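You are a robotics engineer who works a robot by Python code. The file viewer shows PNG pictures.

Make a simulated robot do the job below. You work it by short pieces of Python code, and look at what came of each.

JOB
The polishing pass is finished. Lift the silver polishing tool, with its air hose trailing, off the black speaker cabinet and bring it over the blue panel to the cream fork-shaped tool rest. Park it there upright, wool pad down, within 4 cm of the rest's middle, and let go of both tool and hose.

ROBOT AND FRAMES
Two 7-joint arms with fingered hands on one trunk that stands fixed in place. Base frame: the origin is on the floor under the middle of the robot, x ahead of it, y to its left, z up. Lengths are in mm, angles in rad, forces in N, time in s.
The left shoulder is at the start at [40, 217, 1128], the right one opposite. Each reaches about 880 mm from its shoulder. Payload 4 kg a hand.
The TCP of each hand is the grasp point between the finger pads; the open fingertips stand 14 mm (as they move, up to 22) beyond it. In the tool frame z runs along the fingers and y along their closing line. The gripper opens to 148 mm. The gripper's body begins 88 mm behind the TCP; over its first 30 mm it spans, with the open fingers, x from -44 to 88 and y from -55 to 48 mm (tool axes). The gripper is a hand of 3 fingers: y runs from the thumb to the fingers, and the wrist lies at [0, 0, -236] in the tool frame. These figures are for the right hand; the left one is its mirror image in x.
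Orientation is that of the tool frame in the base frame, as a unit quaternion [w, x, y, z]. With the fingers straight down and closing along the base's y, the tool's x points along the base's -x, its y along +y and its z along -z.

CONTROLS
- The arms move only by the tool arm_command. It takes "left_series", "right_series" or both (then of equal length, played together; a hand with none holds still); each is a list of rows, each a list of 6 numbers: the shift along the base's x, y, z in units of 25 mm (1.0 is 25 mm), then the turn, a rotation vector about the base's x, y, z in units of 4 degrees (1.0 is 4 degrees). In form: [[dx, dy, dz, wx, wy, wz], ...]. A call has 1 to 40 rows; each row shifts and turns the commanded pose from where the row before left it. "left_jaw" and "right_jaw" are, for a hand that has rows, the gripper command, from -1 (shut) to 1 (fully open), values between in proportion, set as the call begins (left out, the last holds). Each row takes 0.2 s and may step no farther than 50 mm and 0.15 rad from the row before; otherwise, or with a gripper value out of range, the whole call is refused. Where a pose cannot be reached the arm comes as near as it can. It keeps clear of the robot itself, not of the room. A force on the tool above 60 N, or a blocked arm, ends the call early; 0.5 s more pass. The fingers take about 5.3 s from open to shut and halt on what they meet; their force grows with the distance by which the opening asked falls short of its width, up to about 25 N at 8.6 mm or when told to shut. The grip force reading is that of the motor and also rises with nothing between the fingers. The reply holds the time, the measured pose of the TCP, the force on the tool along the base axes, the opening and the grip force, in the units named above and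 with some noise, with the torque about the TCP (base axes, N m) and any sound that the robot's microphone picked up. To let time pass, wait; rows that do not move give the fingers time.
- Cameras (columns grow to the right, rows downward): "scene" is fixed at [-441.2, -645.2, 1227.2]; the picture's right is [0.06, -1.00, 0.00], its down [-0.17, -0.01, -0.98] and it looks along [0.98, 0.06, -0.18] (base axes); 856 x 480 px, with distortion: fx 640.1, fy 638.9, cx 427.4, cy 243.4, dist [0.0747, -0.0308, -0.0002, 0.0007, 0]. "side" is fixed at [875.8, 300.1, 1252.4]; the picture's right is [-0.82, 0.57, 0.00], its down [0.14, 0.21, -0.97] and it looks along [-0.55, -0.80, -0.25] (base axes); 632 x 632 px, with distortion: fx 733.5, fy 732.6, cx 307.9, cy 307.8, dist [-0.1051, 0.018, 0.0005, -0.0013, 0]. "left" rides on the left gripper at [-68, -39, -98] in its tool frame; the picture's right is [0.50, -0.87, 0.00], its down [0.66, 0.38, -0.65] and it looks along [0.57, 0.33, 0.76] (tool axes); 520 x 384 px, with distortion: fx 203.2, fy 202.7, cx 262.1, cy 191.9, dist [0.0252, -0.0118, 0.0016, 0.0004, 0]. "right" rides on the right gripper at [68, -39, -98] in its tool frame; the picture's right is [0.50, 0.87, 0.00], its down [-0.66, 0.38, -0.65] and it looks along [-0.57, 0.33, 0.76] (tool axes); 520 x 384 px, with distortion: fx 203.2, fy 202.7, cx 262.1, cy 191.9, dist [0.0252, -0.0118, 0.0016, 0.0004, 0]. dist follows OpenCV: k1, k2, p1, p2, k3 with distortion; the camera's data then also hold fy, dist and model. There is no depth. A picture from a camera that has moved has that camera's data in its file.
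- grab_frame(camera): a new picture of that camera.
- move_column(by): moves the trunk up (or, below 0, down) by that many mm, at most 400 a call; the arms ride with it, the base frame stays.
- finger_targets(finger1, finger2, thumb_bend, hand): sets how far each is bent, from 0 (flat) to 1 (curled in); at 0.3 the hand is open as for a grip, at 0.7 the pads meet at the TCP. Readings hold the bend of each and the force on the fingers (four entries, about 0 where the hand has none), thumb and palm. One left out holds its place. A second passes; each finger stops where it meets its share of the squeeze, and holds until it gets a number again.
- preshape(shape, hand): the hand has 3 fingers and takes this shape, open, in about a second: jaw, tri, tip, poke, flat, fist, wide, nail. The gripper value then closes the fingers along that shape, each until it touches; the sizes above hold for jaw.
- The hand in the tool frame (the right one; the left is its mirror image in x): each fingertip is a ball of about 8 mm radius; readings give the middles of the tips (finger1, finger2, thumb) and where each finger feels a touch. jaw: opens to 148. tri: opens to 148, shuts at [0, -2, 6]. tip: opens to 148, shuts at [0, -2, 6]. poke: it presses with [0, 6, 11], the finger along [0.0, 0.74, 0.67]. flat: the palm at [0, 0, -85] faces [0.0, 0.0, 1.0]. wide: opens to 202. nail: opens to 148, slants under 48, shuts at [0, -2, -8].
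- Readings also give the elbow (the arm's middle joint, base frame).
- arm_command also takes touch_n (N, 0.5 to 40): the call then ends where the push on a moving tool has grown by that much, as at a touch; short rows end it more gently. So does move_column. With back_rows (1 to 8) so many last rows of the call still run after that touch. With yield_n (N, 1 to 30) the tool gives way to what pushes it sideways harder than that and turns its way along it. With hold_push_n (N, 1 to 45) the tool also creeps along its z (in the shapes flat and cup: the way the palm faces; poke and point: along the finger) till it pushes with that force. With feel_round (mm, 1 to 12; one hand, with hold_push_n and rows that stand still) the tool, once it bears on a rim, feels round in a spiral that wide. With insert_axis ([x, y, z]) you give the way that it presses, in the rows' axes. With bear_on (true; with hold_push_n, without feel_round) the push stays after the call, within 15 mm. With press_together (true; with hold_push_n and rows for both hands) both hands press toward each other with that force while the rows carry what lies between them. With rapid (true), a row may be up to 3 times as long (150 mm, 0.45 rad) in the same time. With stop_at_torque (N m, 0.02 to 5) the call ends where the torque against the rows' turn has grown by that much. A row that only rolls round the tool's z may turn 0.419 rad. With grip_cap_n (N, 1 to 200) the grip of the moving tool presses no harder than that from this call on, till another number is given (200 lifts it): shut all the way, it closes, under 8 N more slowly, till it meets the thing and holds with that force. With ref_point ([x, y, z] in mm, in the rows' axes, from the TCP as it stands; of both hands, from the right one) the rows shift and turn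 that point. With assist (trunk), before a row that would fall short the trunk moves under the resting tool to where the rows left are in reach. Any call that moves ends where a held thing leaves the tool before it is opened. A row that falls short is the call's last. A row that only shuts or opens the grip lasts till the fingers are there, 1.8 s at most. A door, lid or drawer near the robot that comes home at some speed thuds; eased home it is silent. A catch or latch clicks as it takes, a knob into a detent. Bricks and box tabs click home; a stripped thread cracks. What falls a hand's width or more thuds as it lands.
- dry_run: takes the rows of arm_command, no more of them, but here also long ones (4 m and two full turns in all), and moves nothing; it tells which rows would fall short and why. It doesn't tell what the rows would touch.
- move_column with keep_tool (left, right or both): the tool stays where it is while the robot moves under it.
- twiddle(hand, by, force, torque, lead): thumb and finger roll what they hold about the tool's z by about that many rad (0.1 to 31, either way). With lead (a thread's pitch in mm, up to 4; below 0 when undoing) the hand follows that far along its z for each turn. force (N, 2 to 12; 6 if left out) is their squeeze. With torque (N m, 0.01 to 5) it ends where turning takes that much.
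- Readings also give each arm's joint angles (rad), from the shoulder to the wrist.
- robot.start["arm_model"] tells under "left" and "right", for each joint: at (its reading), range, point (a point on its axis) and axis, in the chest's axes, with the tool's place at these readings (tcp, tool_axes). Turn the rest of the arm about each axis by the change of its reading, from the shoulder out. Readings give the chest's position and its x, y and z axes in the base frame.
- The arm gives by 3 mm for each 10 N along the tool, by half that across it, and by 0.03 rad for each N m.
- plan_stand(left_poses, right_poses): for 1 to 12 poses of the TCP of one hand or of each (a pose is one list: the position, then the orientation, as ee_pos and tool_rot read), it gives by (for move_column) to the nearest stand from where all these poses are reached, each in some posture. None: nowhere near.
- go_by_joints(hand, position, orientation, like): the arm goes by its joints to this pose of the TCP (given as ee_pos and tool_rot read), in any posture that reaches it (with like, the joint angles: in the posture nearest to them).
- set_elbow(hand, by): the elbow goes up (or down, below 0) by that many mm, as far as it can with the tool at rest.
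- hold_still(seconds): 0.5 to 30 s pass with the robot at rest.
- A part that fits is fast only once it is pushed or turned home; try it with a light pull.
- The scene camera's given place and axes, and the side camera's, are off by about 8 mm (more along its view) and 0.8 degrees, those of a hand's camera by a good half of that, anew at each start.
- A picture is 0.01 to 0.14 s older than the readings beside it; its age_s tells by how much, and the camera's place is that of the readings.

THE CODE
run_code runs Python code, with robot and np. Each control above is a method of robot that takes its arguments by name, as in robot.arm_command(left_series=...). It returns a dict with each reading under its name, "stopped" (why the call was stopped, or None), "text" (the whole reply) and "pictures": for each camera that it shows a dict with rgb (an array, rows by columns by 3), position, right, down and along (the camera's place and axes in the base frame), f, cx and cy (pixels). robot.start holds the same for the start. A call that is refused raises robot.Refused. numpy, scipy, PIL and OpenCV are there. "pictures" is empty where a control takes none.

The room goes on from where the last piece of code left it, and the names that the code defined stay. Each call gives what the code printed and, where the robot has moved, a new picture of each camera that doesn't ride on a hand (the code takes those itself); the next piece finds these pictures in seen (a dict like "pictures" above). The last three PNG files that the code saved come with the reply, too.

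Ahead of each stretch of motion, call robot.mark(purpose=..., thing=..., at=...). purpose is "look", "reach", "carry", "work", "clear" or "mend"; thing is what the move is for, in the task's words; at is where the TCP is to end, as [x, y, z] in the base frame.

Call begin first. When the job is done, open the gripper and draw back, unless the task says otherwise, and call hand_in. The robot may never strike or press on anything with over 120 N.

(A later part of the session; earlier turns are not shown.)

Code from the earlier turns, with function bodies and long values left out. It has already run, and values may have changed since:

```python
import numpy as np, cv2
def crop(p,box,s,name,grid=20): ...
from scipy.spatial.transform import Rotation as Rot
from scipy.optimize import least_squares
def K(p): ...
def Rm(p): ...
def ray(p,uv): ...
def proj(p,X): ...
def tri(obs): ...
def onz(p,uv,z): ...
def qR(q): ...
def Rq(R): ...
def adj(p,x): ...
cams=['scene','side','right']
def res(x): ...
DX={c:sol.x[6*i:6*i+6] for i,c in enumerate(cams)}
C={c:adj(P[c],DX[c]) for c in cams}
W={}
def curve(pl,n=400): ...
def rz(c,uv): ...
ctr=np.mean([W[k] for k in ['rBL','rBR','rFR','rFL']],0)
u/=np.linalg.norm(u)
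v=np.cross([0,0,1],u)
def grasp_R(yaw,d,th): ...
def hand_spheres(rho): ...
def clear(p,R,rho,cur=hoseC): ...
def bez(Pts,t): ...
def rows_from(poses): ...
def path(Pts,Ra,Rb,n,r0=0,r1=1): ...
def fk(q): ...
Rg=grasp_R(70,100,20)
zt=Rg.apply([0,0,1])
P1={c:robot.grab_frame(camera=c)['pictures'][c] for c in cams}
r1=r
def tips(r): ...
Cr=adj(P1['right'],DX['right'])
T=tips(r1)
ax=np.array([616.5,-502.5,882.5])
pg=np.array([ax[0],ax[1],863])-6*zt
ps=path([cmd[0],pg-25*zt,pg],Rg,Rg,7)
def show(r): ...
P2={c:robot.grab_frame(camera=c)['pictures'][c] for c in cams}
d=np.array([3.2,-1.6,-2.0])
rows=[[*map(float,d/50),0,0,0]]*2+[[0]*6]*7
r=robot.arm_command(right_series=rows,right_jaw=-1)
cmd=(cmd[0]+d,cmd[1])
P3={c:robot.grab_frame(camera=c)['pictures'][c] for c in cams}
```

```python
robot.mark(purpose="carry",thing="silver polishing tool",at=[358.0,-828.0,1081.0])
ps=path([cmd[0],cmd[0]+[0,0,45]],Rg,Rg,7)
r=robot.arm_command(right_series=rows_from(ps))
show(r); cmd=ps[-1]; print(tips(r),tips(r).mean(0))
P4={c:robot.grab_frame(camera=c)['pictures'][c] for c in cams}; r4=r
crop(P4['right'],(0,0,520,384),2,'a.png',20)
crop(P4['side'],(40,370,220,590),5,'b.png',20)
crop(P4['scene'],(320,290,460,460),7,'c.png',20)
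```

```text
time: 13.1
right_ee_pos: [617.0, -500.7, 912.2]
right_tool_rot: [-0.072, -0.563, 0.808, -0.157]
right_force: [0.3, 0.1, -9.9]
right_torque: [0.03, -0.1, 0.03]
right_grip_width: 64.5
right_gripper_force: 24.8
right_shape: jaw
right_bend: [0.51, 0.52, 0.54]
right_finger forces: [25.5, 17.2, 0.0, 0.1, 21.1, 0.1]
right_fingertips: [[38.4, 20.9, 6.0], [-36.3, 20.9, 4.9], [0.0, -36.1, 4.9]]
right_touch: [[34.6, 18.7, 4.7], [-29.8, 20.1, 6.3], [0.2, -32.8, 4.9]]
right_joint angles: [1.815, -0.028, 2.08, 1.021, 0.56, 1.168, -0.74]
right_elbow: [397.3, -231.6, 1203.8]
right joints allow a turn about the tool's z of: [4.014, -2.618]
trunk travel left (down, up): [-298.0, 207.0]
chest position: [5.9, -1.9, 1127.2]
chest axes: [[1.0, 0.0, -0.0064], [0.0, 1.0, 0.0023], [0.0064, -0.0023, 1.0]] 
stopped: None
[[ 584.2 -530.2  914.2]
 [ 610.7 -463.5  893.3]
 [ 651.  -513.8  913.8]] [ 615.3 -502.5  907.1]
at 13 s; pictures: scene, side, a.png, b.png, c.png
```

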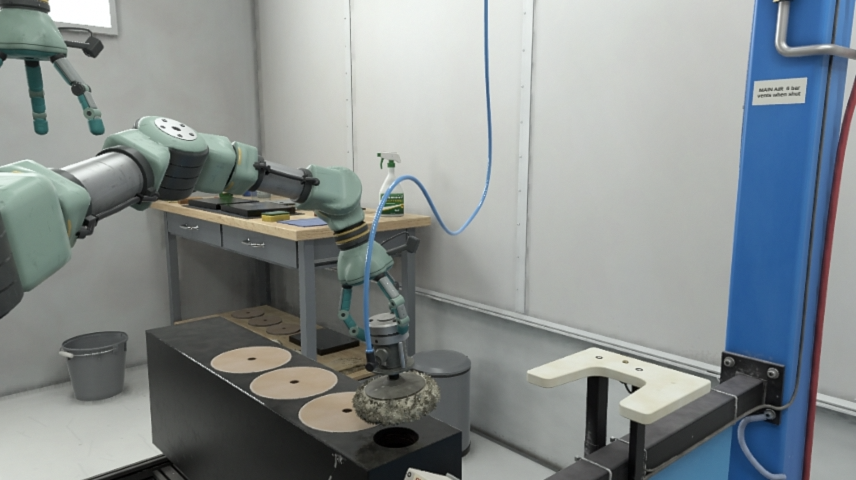

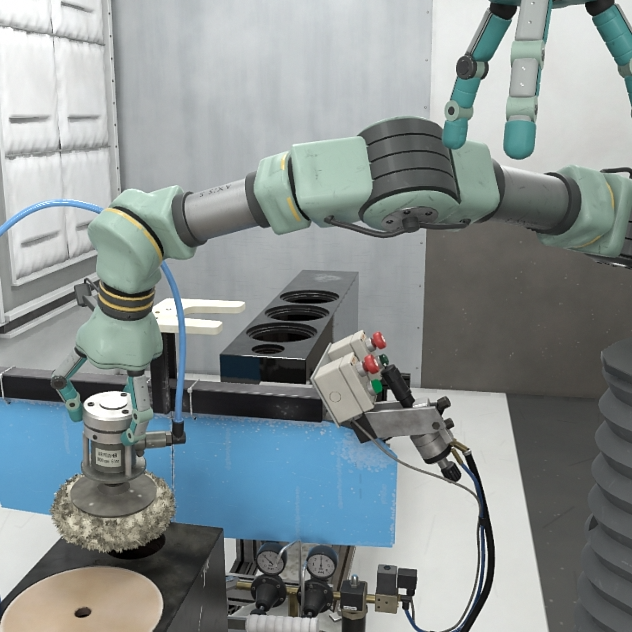

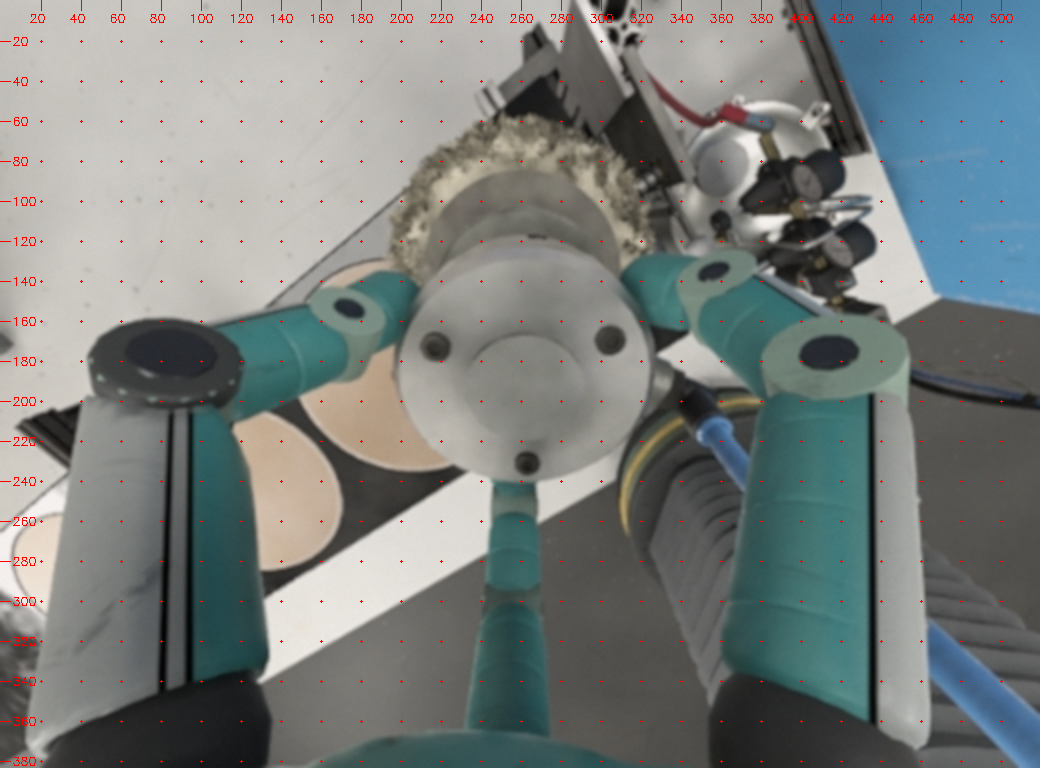

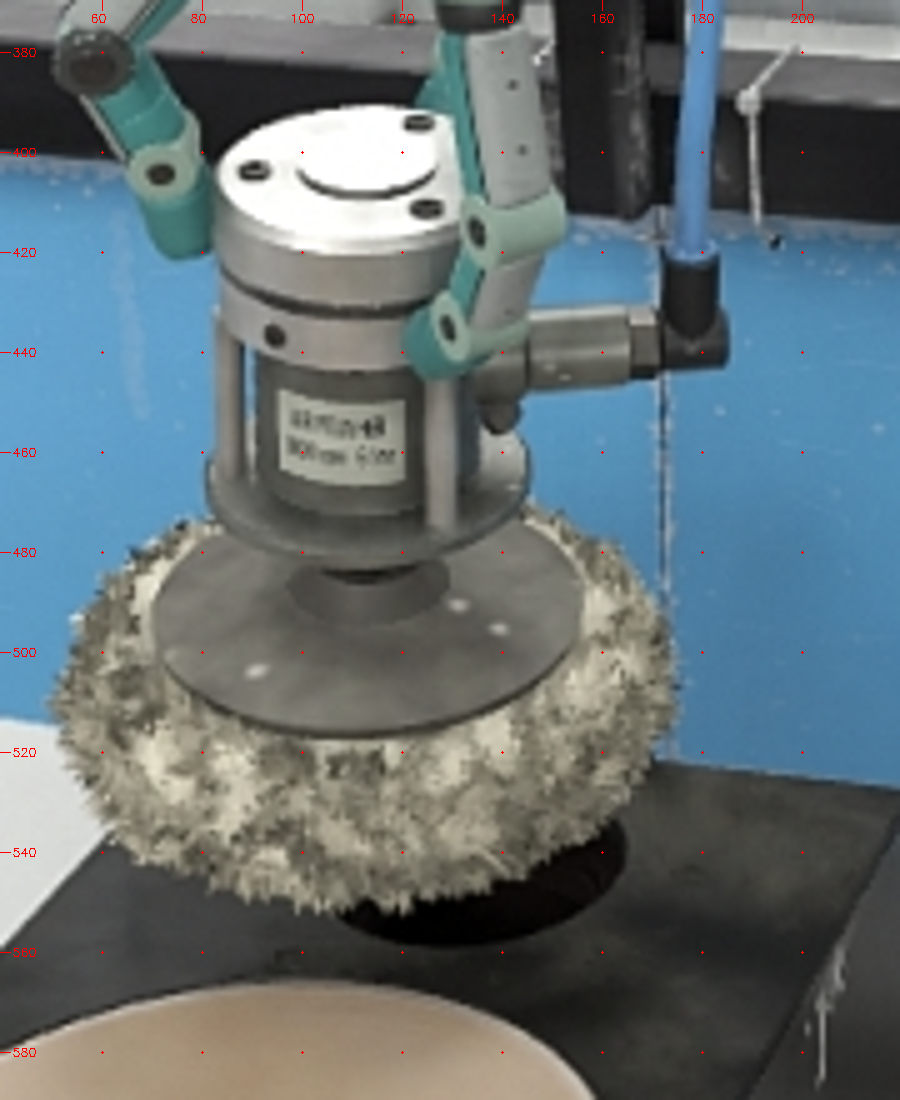

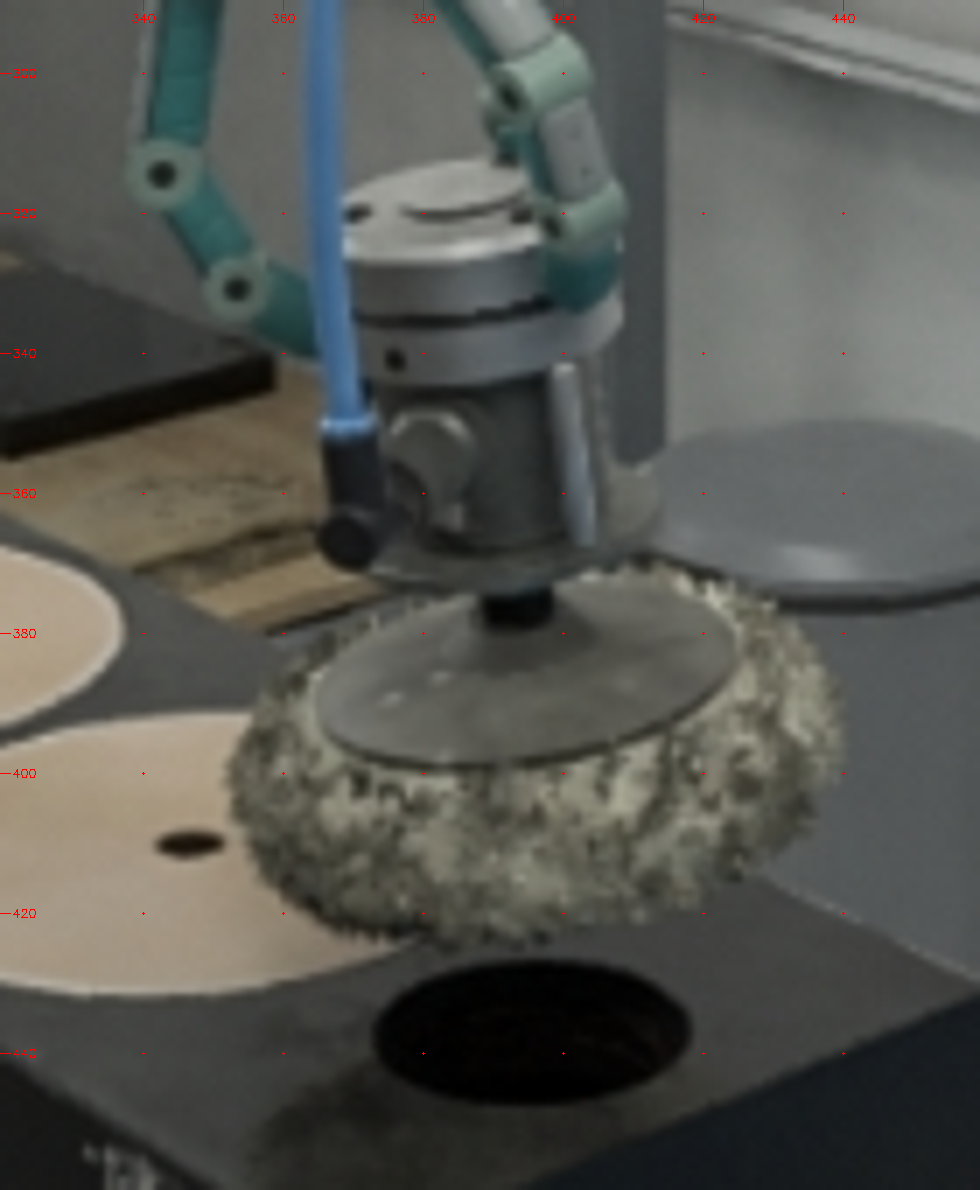

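```python
M={k:W[k] for k in ['scrA','scrB','scrC','elbowtop']}
M['d1'],e1=tri([(C['side'],(138.2,523)),(C['scene'],(374.5,408.2))]); M['d2'],e2=tri([(C['side'],(146.5,527)),(C['scene'],(367.5,410.5))])
M['d3']=onz(C['side'],(98,538),M['d2'][2]); print(M,e1,e2)
base0=np.array([615.8,-502.2,717.]); ML={k:v-base0 for k,v in M.items()}
def toolpose(obs,x0):
    def f(x):
        R=Rot.from_rotvec(x[3:]); return np.concatenate([proj(c,x[:3]+R.apply(ML[k]))[0]-uv for c,k,uv in obs])
    so=least_squares(f,x0,x_scale='jac'); return so.x[:3],Rot.from_rotvec(so.x[3:]),np.abs(so.fun).max()
obs=[(C['side'],k,uv) for k,uv in dict(d1=(131.2,490.5),d2=(139.4,495.2),d3=(91,503.6),scrA=(123.4,394.2),scrB=(125,411.2),scrC=(90.2,403.4),elbowtop=(177.6,419.3)).items()]+[(C['scene'],k,uv) for k,uv in dict(d1=(382.2,386.4),d2=(375.5,389.1),scrB=(370.5,319.9),elbowtop=(369.1,349.7)).items()]
tb,tR,e=toolpose(obs,np.r_[base0+[0,0,40],0,0,0]); print(tb,np.degrees(tR.as_rotvec()),e)
ph=np.array(r4['right_ee_pos']);Rh=qR(r4['right_tool_rot'])
relp=Rh.inv().apply(tb-ph); relR=Rh.inv()*tR
print('hand axis in tool',relR.inv().apply([0,0,-100]))
for lean in (0,3,5):
 for turn in (0,15,30,45):
    Rt=Rot.from_rotvec(np.cross([0,0,1],[-.46,.887,0])*np.radians(lean))*Rot.from_euler('z',turn,degrees=True); Rp=Rt*relR.inv(); pp=np.array([ctr[0],ctr[1],928])-Rp.apply(relp)
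    w=pp-236*Rp.apply([0,0,1]); dz=np.array([0,0,200])
    seq=path([ph,ph+[-40,-40,20],pp-dz+[40,60,50],pp-dz+[0,0,25]],Rh,Rp,12)+[(pp-dz,Rp),(pp-dz-[0,0,8],Rp)]
    print(lean,turn,pp,w,np.linalg.norm(w[:2]-[40,-217]),robot.dry_run(right_series=rows_from(seq))['text'].split('\n')[:-1])
```

```text
{'scrA': array([ 595.5, -518.7,  882.6]), 'scrB': array([ 612. , -476.2,  882.4]), 'scrC': array([ 639.8, -511.6,  882.5]), 'elbowtop': array([ 542.1, -477.1,  854. ]), 'd1': array([ 599.3, -483.5,  766.5]), 'd2': array([ 593.2, -472.2,  764.6]), 'd3': array([ 652.1, -480.7,  764.6])} [0.3, 0.3] [0.2, 0.2]
[ 619.8 -520.1  759.7] [-6.5 -2.1  3.1] 0.8961855719386449
hand axis in tool [-0.9 22.9 97.3]
0 0 [ 362.1 -827.5 1081.7] [ 359.9 -773.5 1311.4] 641.8704621668453 ['every row is in reach']
0 15 [ 361.5 -826.6 1081.7] [ 345.3 -775.  1311.4] 636.110591363717 ['every row is in reach']
0 30 [ 360.6 -826.  1081.7] [ 331.7 -780.3 1311.4] 634.3518016771209 ['every row is in reach']
0 45 [ 359.6 -825.6 1081.7] [ 319.8 -789.  1311.4] 636.7468394874599 ['every row is in reach']
3 0 [ 358.4 -820.3 1081.5] [ 350.7 -755.7 1308.3] 621.907374672291 ['every row is in reach']
3 15 [ 357.8 -819.5 1081.4] [ 336.1 -757.3 1308. ] 616.1405325635628 ['every row is in reach']
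3 30 [ 356.9 -818.8 1081.4] [ 322.5 -762.6 1308. ] 614.3788398336322 ['every row is in reach']
3 45 [ 355.9 -818.4 1081.3] [ 310.6 -771.2 1308.1] 616.776475015515 ['every row is in reach']
5 0 [ 356.  -815.6 1081.1] [ 344.6 -744.  1305.7] 608.7010323415681 ['every row is in reach']
5 15 [ 355.3 -814.8 1081. ] [ 330.1 -745.6 1305.2] 602.9371732429712 ['every row is in reach']
5 30 [ 354.4 -814.1 1080.9] [ 316.4 -750.9 1305.1] 601.1758202702376 ['every row is in reach']
5 45 [ 353.4 -813.7 1080.8] [ 304.6 -759.5 1305.3] 603.5719880828275 ['every row is in reach']
at 13 s; pictures: scene, side
```

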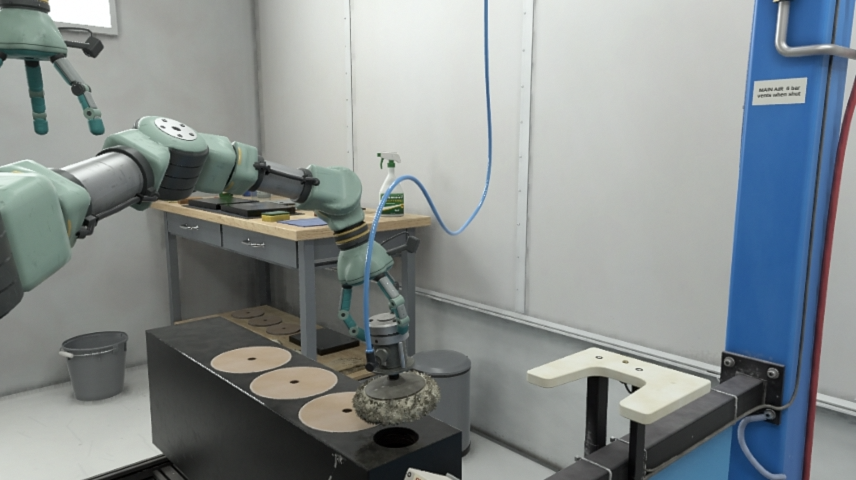

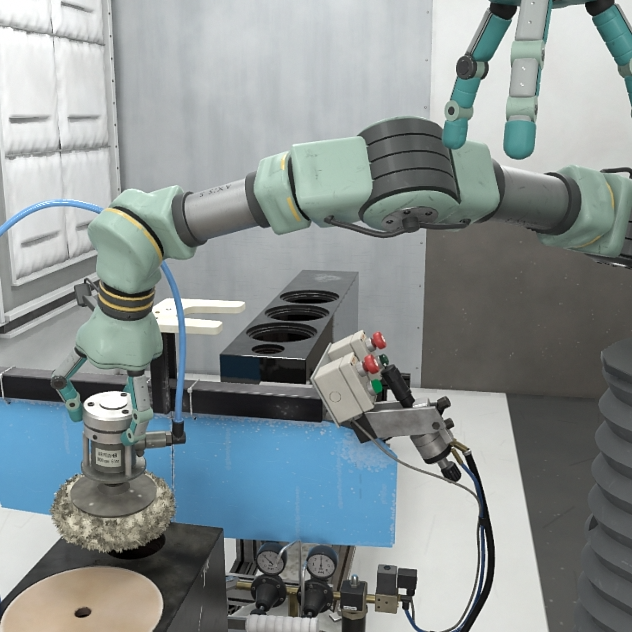

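```python
r=robot.move_column(by=195)
show(r); r5=r
P5={c:robot.grab_frame(camera=c)['pictures'][c] for c in cams}
crop(P5['right'],(0,0,520,384),2,'a.png',20)
crop(P5['side'],(20,200,220,420),5,'b.png',20)
crop(P5['scene'],(320,180,460,350),7,'c.png',20)
```

```text
time: 16.1
right_ee_pos: [618.4, -501.2, 1106.4]
right_tool_rot: [-0.072, -0.563, 0.808, -0.157]
right_force: [-0.6, 0.2, -11.1]
right_torque: [0.08, -0.08, -0.01]
right_grip_width: 64.6
right_gripper_force: 25.0
right_shape: jaw
right_bend: [0.51, 0.52, 0.54]
right_finger forces: [24.9, 16.2, 0.1, 0.0, 20.4, 0.0]
right_fingertips: [[38.4, 20.9, 6.0], [-36.3, 20.9, 4.9], [0.0, -36.1, 4.9]]
right_touch: [[33.4, 19.8, 5.5], [-31.6, 19.4, 5.4], [-0.4, -32.1, 5.0]]
right_joint angles: [1.817, -0.03, 2.086, 1.026, 0.559, 1.161, -0.738]
right_elbow: [398.4, -232.9, 1399.2]
trunk travel left (down, up): [-493.0, 12.0]
chest position: [9.1, -2.9, 1321.7]
chest axes: [[1.0, 0.0, -0.0068], [0.0, 1.0, 0.0025], [0.0068, -0.0025, 1.0]] 
stopped: None
at 16 s; pictures: scene, side, a.png, b.png, c.png
```

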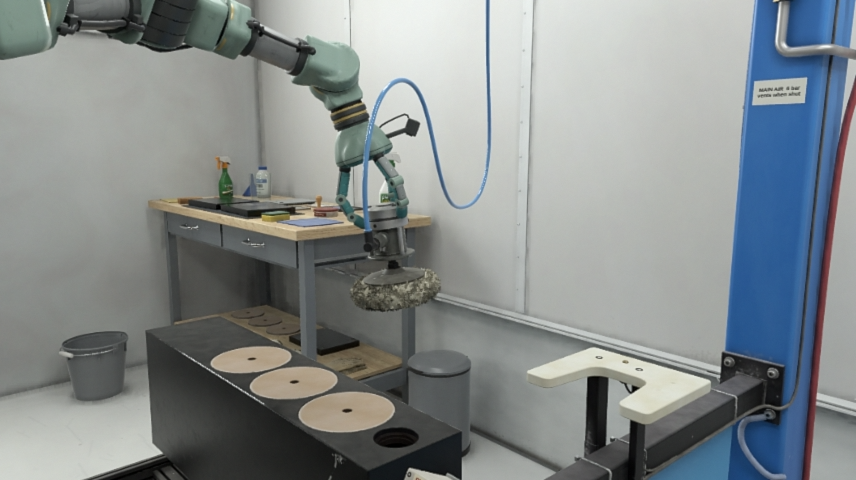

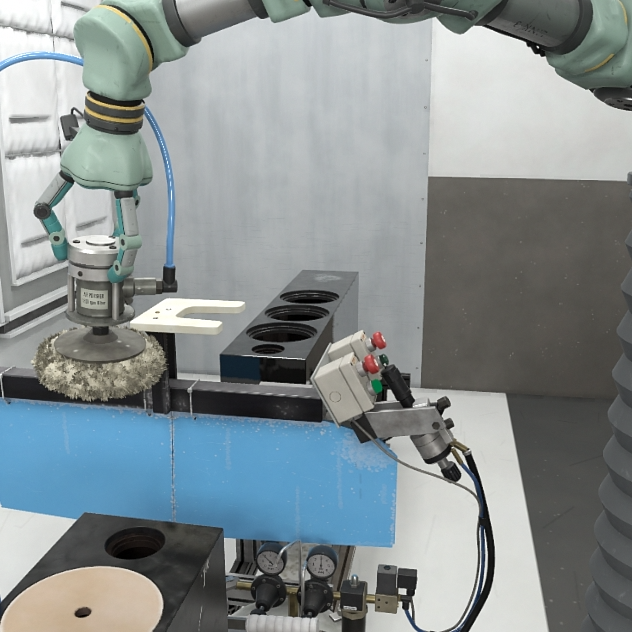

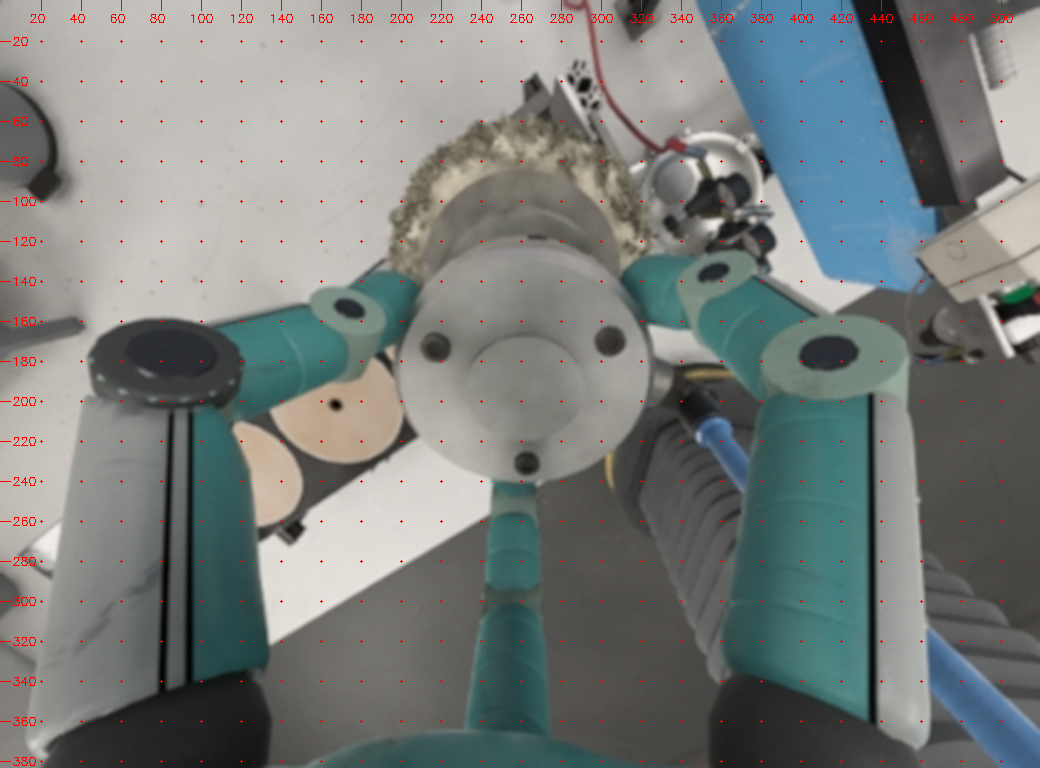

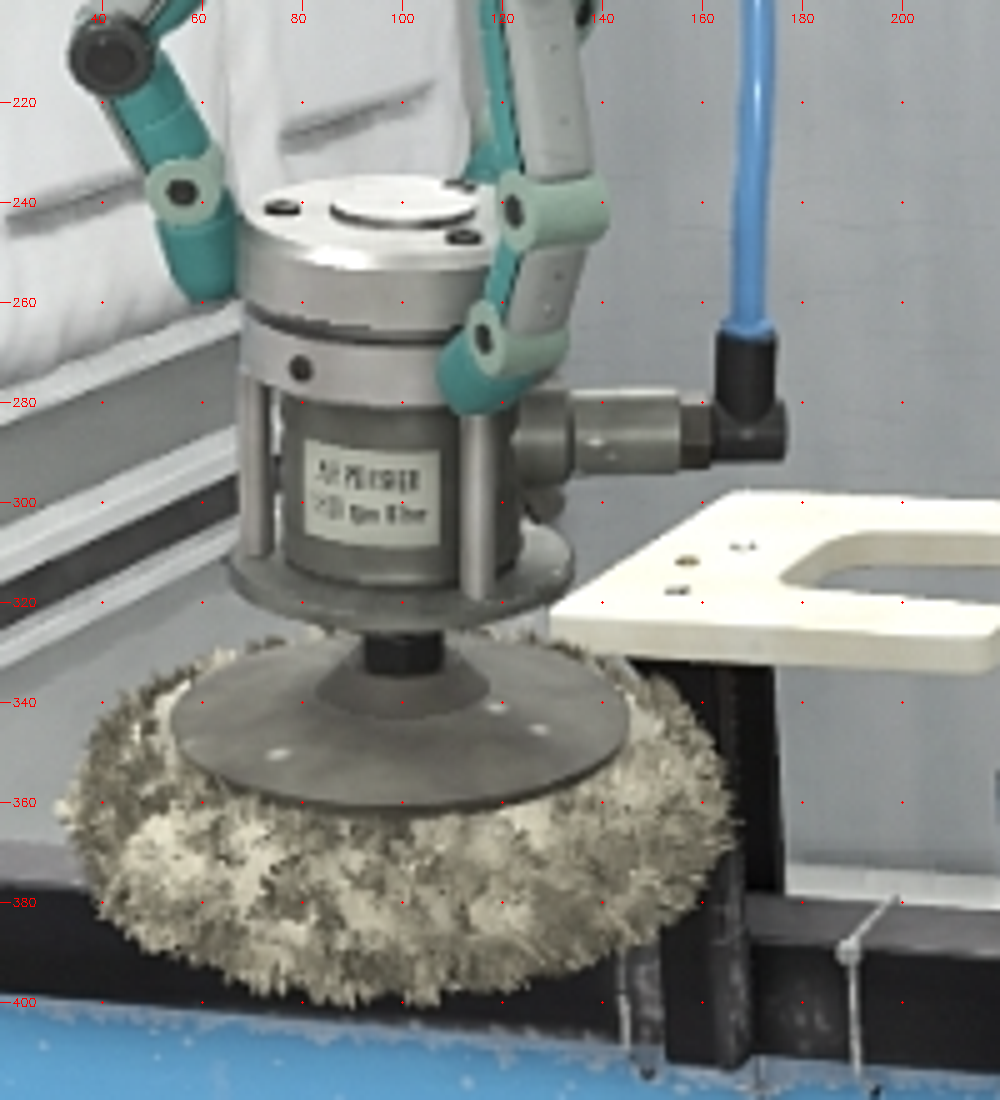

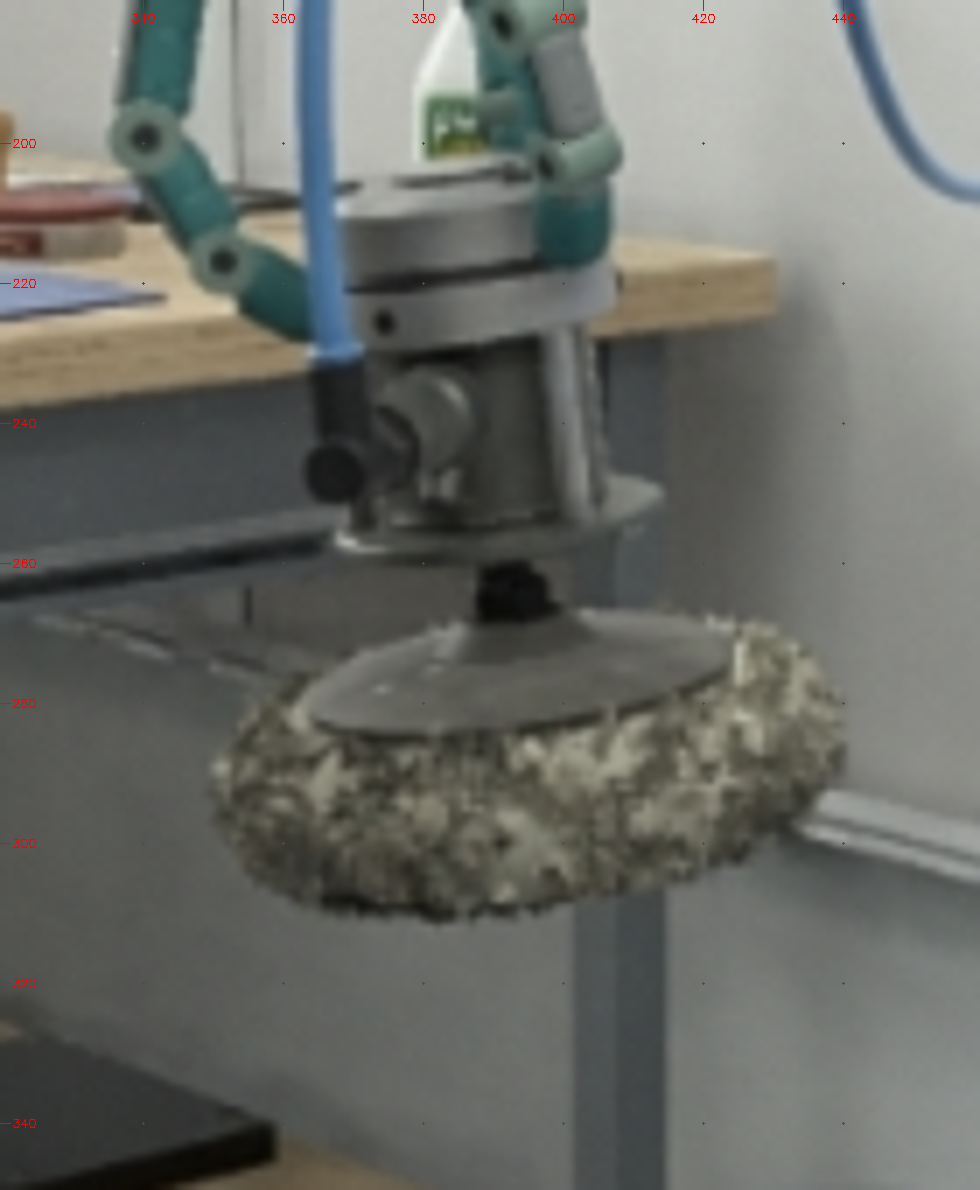

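```python
ph=np.array(r5['right_ee_pos']);Rh=qR(r5['right_tool_rot'])
Rt=Rot.from_rotvec(np.cross([0,0,1],[-.46,.887,0])*np.radians(0.7))*Rot.from_euler('z',38,degrees=True); Rp=Rt*relR.inv(); pp=np.array([358,-828,928.])-Rp.apply(relp)
ps=path([ph,ph+[-70,-110,25],pp+[100,90,55],pp+[0,0,27]],Rh,Rp,22,0,.9)
dr=robot.dry_run(right_series=rows_from(ps+[(pp-[0,0,8],Rp)]))['text'];print(pp,dr)
if dr.startswith('every row'):
    robot.mark(purpose="carry",thing="silver polishing tool",at=[float(x) for x in pp])
    r=robot.arm_command(right_series=rows_from(ps))
    show(r); r6=r
    P6={c:robot.grab_frame(camera=c)['pictures'][c] for c in cams}
    crop(P6['right'],(0,0,520,384),2,'a.png',20)
    crop(P6['side'],(115,170,275,345),7,'b.png',10)
    crop(P6['scene'],(515,200,725,430),5,'c.png',20)
```

```text
[ 358.7 -822.5 1081.6] every row is in reach
right fingertips at the last pose, as now bent (base frame): [[348.0, -865.0, 1077.0], [330.0, -795.0, 1061.0], [393.0, -814.0, 1075.0]]
time: 21.8
right_ee_pos: [358.4, -822.4, 1112.4]
right_tool_rot: [0.026, 0.787, -0.605, 0.119]
right_force: [0.6, -0.7, -10.5]
right_torque: [0.05, -0.04, -0.01]
right_grip_width: 64.0
right_gripper_force: 25.0
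right_shape: jaw
right_bend: [0.51, 0.52, 0.54]
right_finger forces: [24.4, 13.8, 0.0, 0.0, 20.0, 0.1]
right_fingertips: [[38.4, 20.9, 6.0], [-35.7, 22.1, 5.6], [0.0, -36.1, 4.9]]
right_touch: [[34.3, 18.7, 5.5], [-30.8, 20.2, 6.4], [-0.2, -31.5, 4.5]]
right_joint angles: [2.098, 0.887, 2.213, 0.749, 0.309, 1.183, -1.953]
right_elbow: [234.1, -515.2, 1413.4]
right joints allow a turn about the tool's z of: [5.236, -1.222]
trunk travel left (down, up): [-493.0, 12.0]
chest position: [6.2, -7.1, 1321.8]
chest axes: [[1.0, 0.0, -0.0048], [0.0, 1.0, 0.0046], [0.0048, -0.0046, 1.0]] 
stopped: None
at 22 s; pictures: scene, side, a.png, b.png, c.png
```

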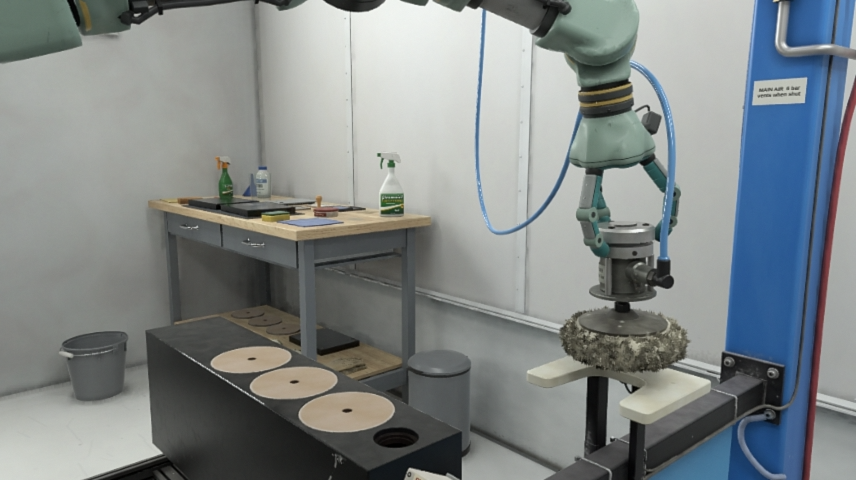

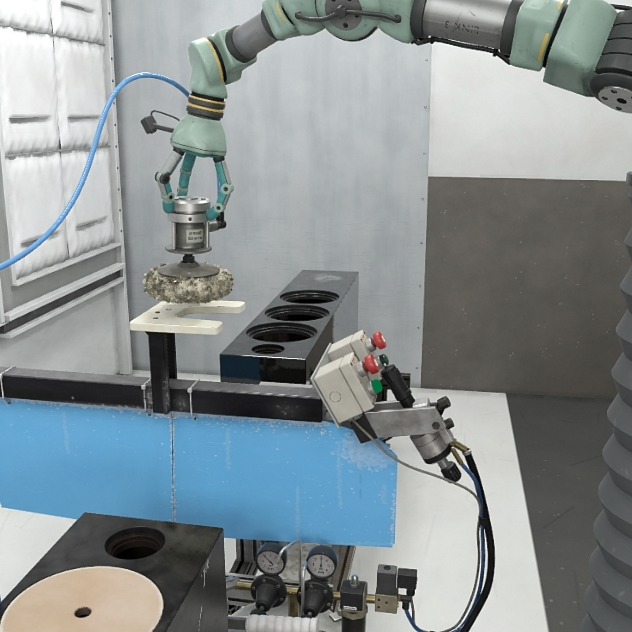

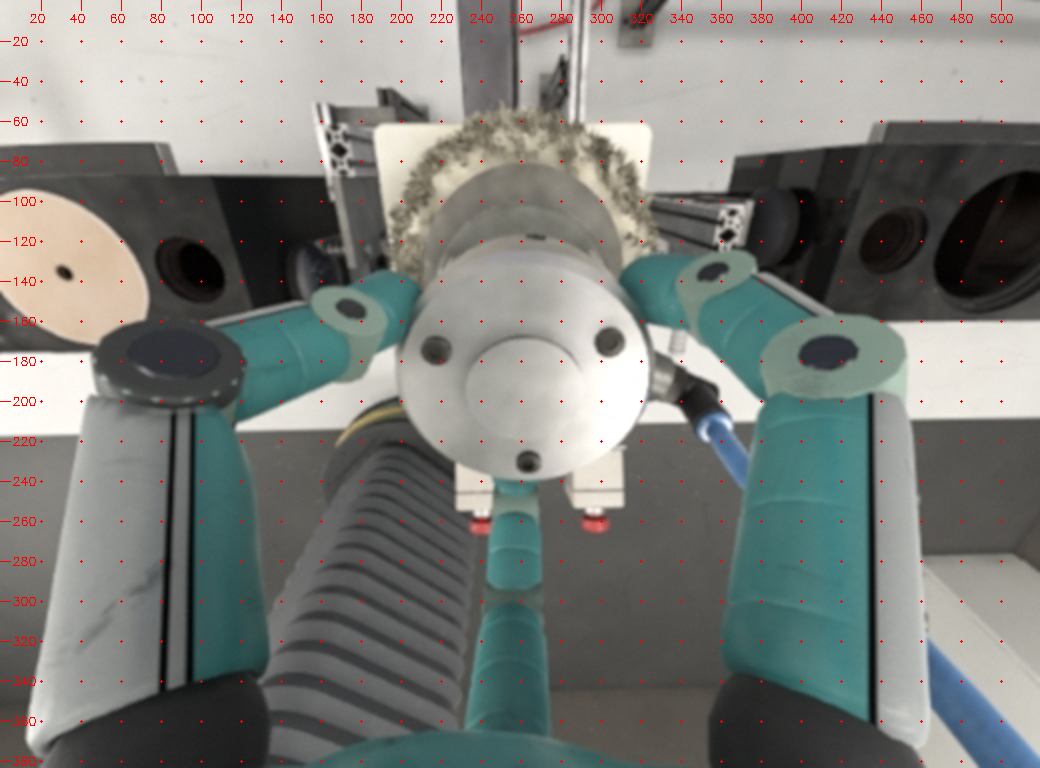

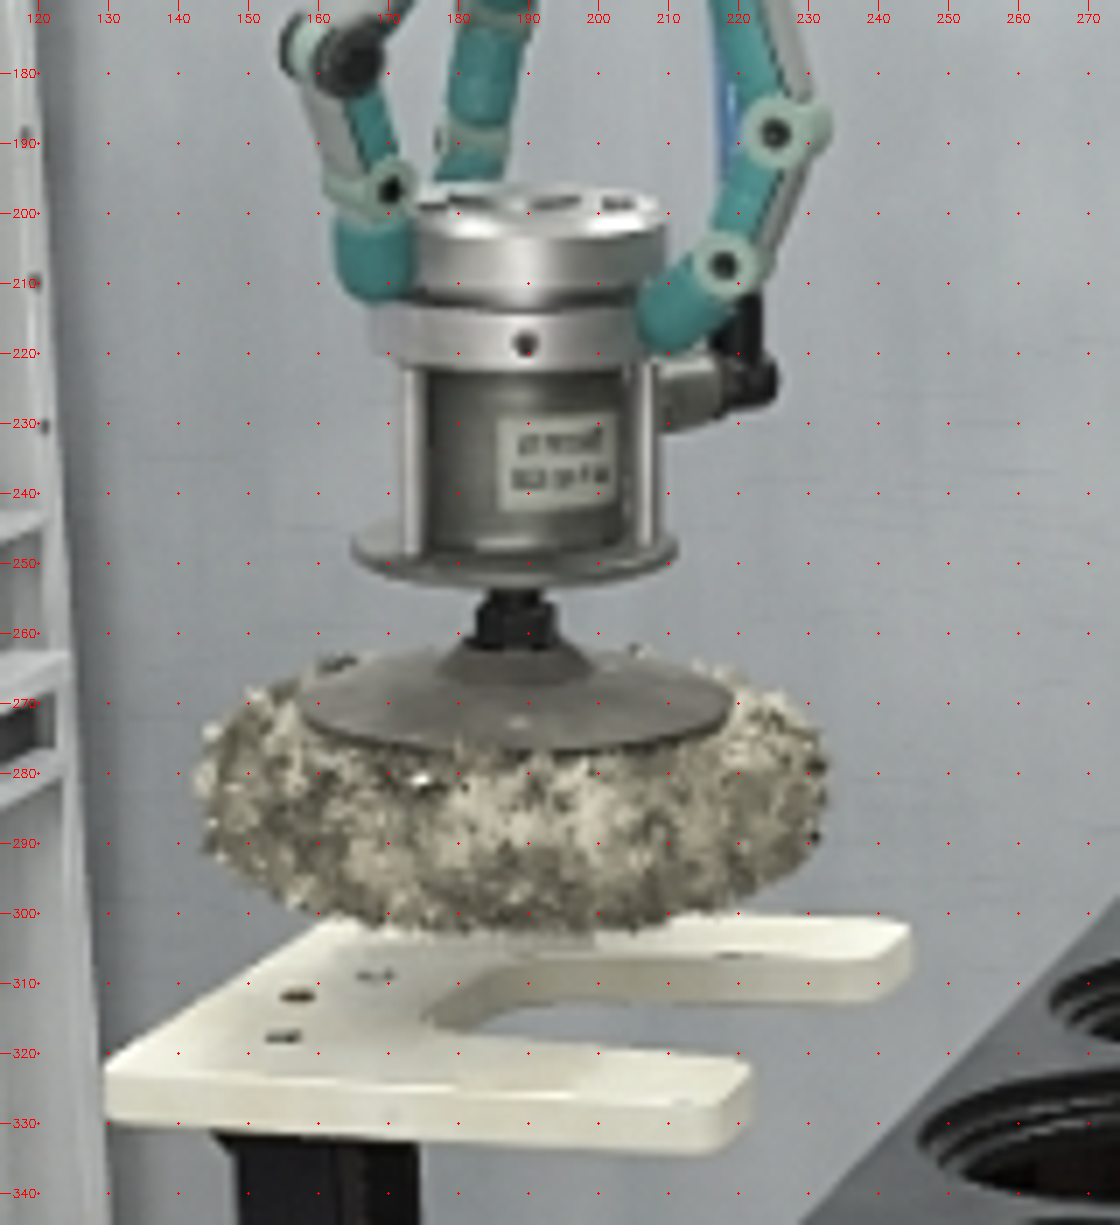

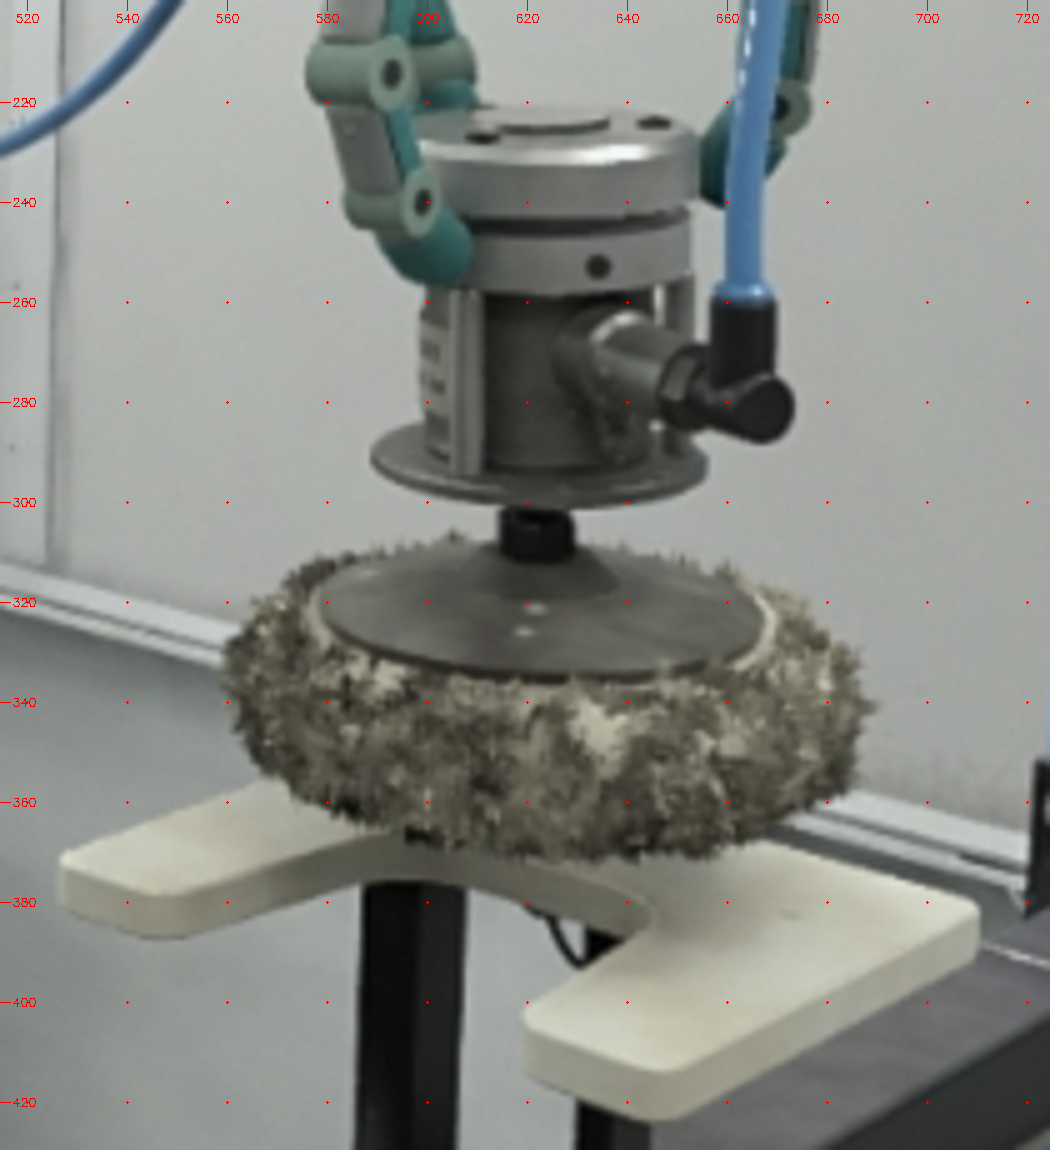

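```python
obs=[(C['side'],k,uv) for k,uv in dict(d3=(188.7,272.7),scrB=(202.7,198.6),scrC=(175.8,199)).items()]+[(C['scene'],k,uv) for k,uv in dict(d1=(621.5,321.2),d2=(619.4,325.9),scrB=(611,226.8),scrA=(645.3,224),elbowtop=(663.4,257)).items()]
tb,tR,e=toolpose(obs,np.r_[358,-828,958,0,0,.66]); print(tb,tR.apply([0,0,100]),np.degrees(tR.as_rotvec()),e,(tb-ctr)@u,(tb-ctr)@v)
t1=tri([(C['side'],(188,198)),(C['scene'],(625,223.5))]);t2=tri([(C['side'],(188.5,270)),(C['scene'],(623,322))]);print(t1,t2)
Cr=adj(P6['right'],DX['right'])
a,b=onz(Cr,(186,61.5),928),onz(Cr,(325.5,61.3),928);print(a,b,(a-ctr)@u,(a-ctr)@v,(b-ctr)@u,(b-ctr)@v)
crop(P6['scene'],(460,0,720,300),4,'a.png',20)
crop(P6['side'],(0,20,260,280),4,'b.png',20)
```

```text
[ 359.5 -832.6  957.9] [-2.   3.5 99.9] [-2.3 -0.4 39.6] 1.3271399627084293 2.7712397341677204 -1.4731700407142787
(array([ 353.2, -829.2, 1123.2]), [0.9, 0.9]) (array([ 355.3, -833.7,  999.2]), [0.1, 0.1])
[ 475.5 -821.5  928. ] [ 355.2 -942.6  928. ] 77.38406417466 88.04463269268979 77.17587845795748 -82.66313520671865
at 22 s; pictures: a.png, b.png
```

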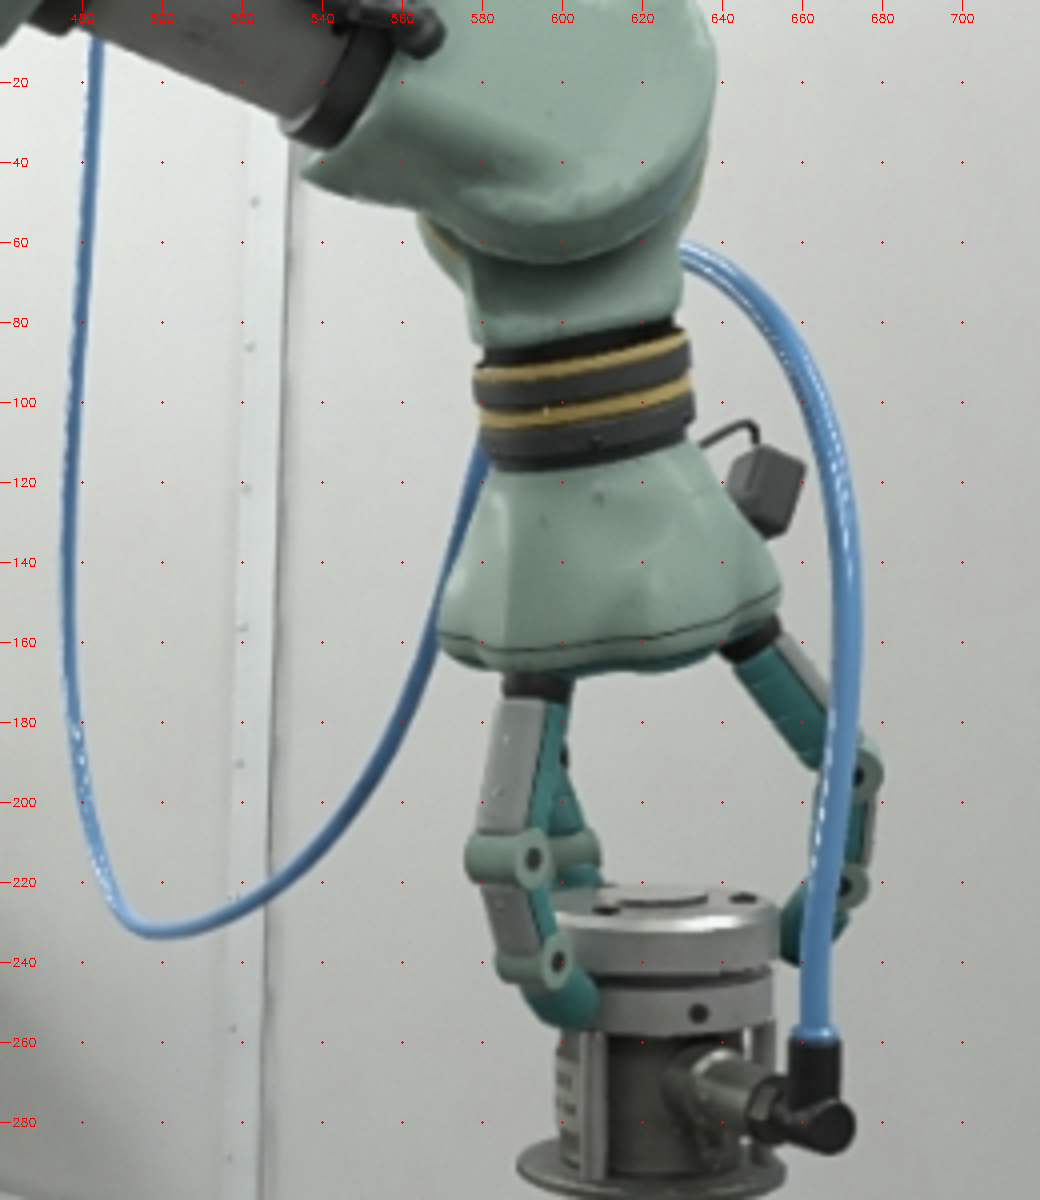

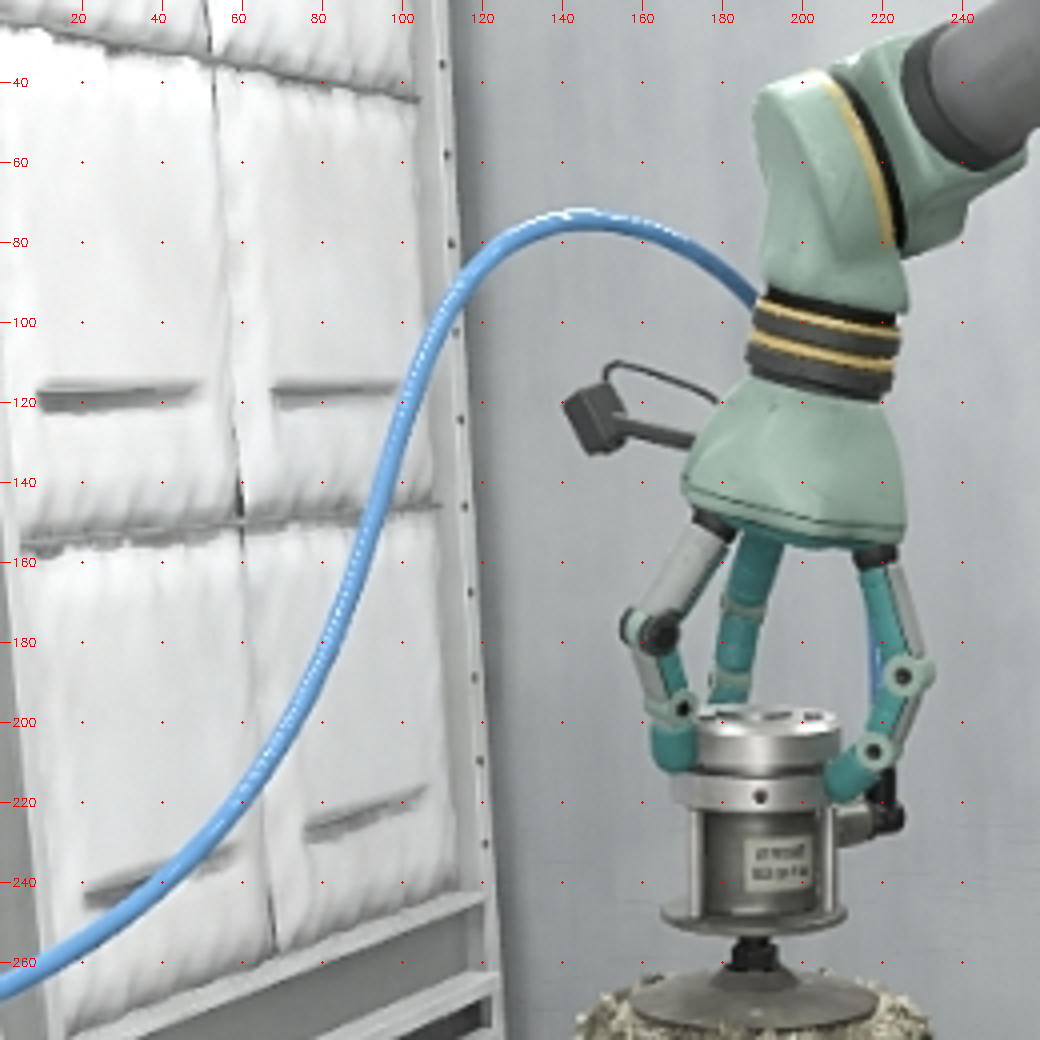

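```python
ph=np.array(r6['right_ee_pos']);Rh=qR(r6['right_tool_rot'])
tb_=np.array([358.,-833.5,958]); up=tR.apply([0,0,1]); rv=np.cross(up,[0,0,1])*0.85
dzs=np.array([3,5,5,4,3,2.5,2,1.5,1.5,1.2,1,1,1,1,1,1,1,1]); cz=np.r_[0,np.cumsum(dzs)]
ps=[]
for z in cz:
    g=min(z/20,1); Rr=Rot.from_rotvec(rv*g)
    ps.append((tb_+g*np.array([2.5,4,0])-[0,0,z]+Rr.apply(ph-tb_),Rr*Rh))
dr=robot.dry_run(right_series=rows_from(ps))['text'];print(dr)
if dr.startswith('every row'):
    r=robot.arm_command(right_series=rows_from(ps),touch_n=8)
    show(r); r7=r
    P7={c:robot.grab_frame(camera=c)['pictures'][c] for c in cams}
    crop(P7['right'],(0,0,520,384),2,'a.png',20)
    crop(P7['side'],(115,180,275,345),7,'b.png',10)
    crop(P7['scene'],(515,220,725,430),5,'c.png',20)
```

```text
every row is in reach
right fingertips at the last pose, as now bent (base frame): [[353.0, -866.0, 1074.0], [334.0, -796.0, 1060.0], [399.0, -815.0, 1073.0]]
time: 25.3
right_ee_pos: [361.7, -824.7, 1083.6]
right_tool_rot: [0.02, 0.79, -0.604, 0.103]
right_force: [0.1, -0.3, -7.4]
right_torque: [0.06, -0.08, 0.05]
right_grip_width: 64.0
right_gripper_force: 25.2
right_shape: jaw
right_bend: [0.51, 0.52, 0.54]
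right_finger forces: [25.2, 14.3, 0.0, 0.0, 20.1, 0.0]
right_fingertips: [[38.4, 20.9, 6.0], [-35.7, 22.1, 5.6], [0.0, -36.1, 4.9]]
right_touch: [[34.0, 18.4, 4.9], [-30.8, 19.7, 6.4], [0.1, -30.6, 4.9]]
right_joint angles: [1.916, 0.923, 2.232, 0.602, 0.394, 1.292, -1.976]
right_elbow: [234.8, -522.4, 1371.7]
right joints allow a turn about the tool's z of: [5.061, -1.047]
trunk travel left (down, up): [-493.0, 12.0]
chest position: [6.4, -5.0, 1323.0]
chest axes: [[1.0, 0.0, -0.0046], [0.0, 1.0, 0.0045], [0.0046, -0.0045, 1.0]]
stopped in row 15 (right hand): the force on the tool changed by as much as was asked; the commanded pose now lies on the row's line, as far along as the tool got 
stopped: stopped in row 15 (right hand): the force on the tool changed by as much as was asked; the commanded pose now lies on the row's line, as far along as the tool got
at 25 s; pictures: scene, side, a.png, b.png, c.png
```

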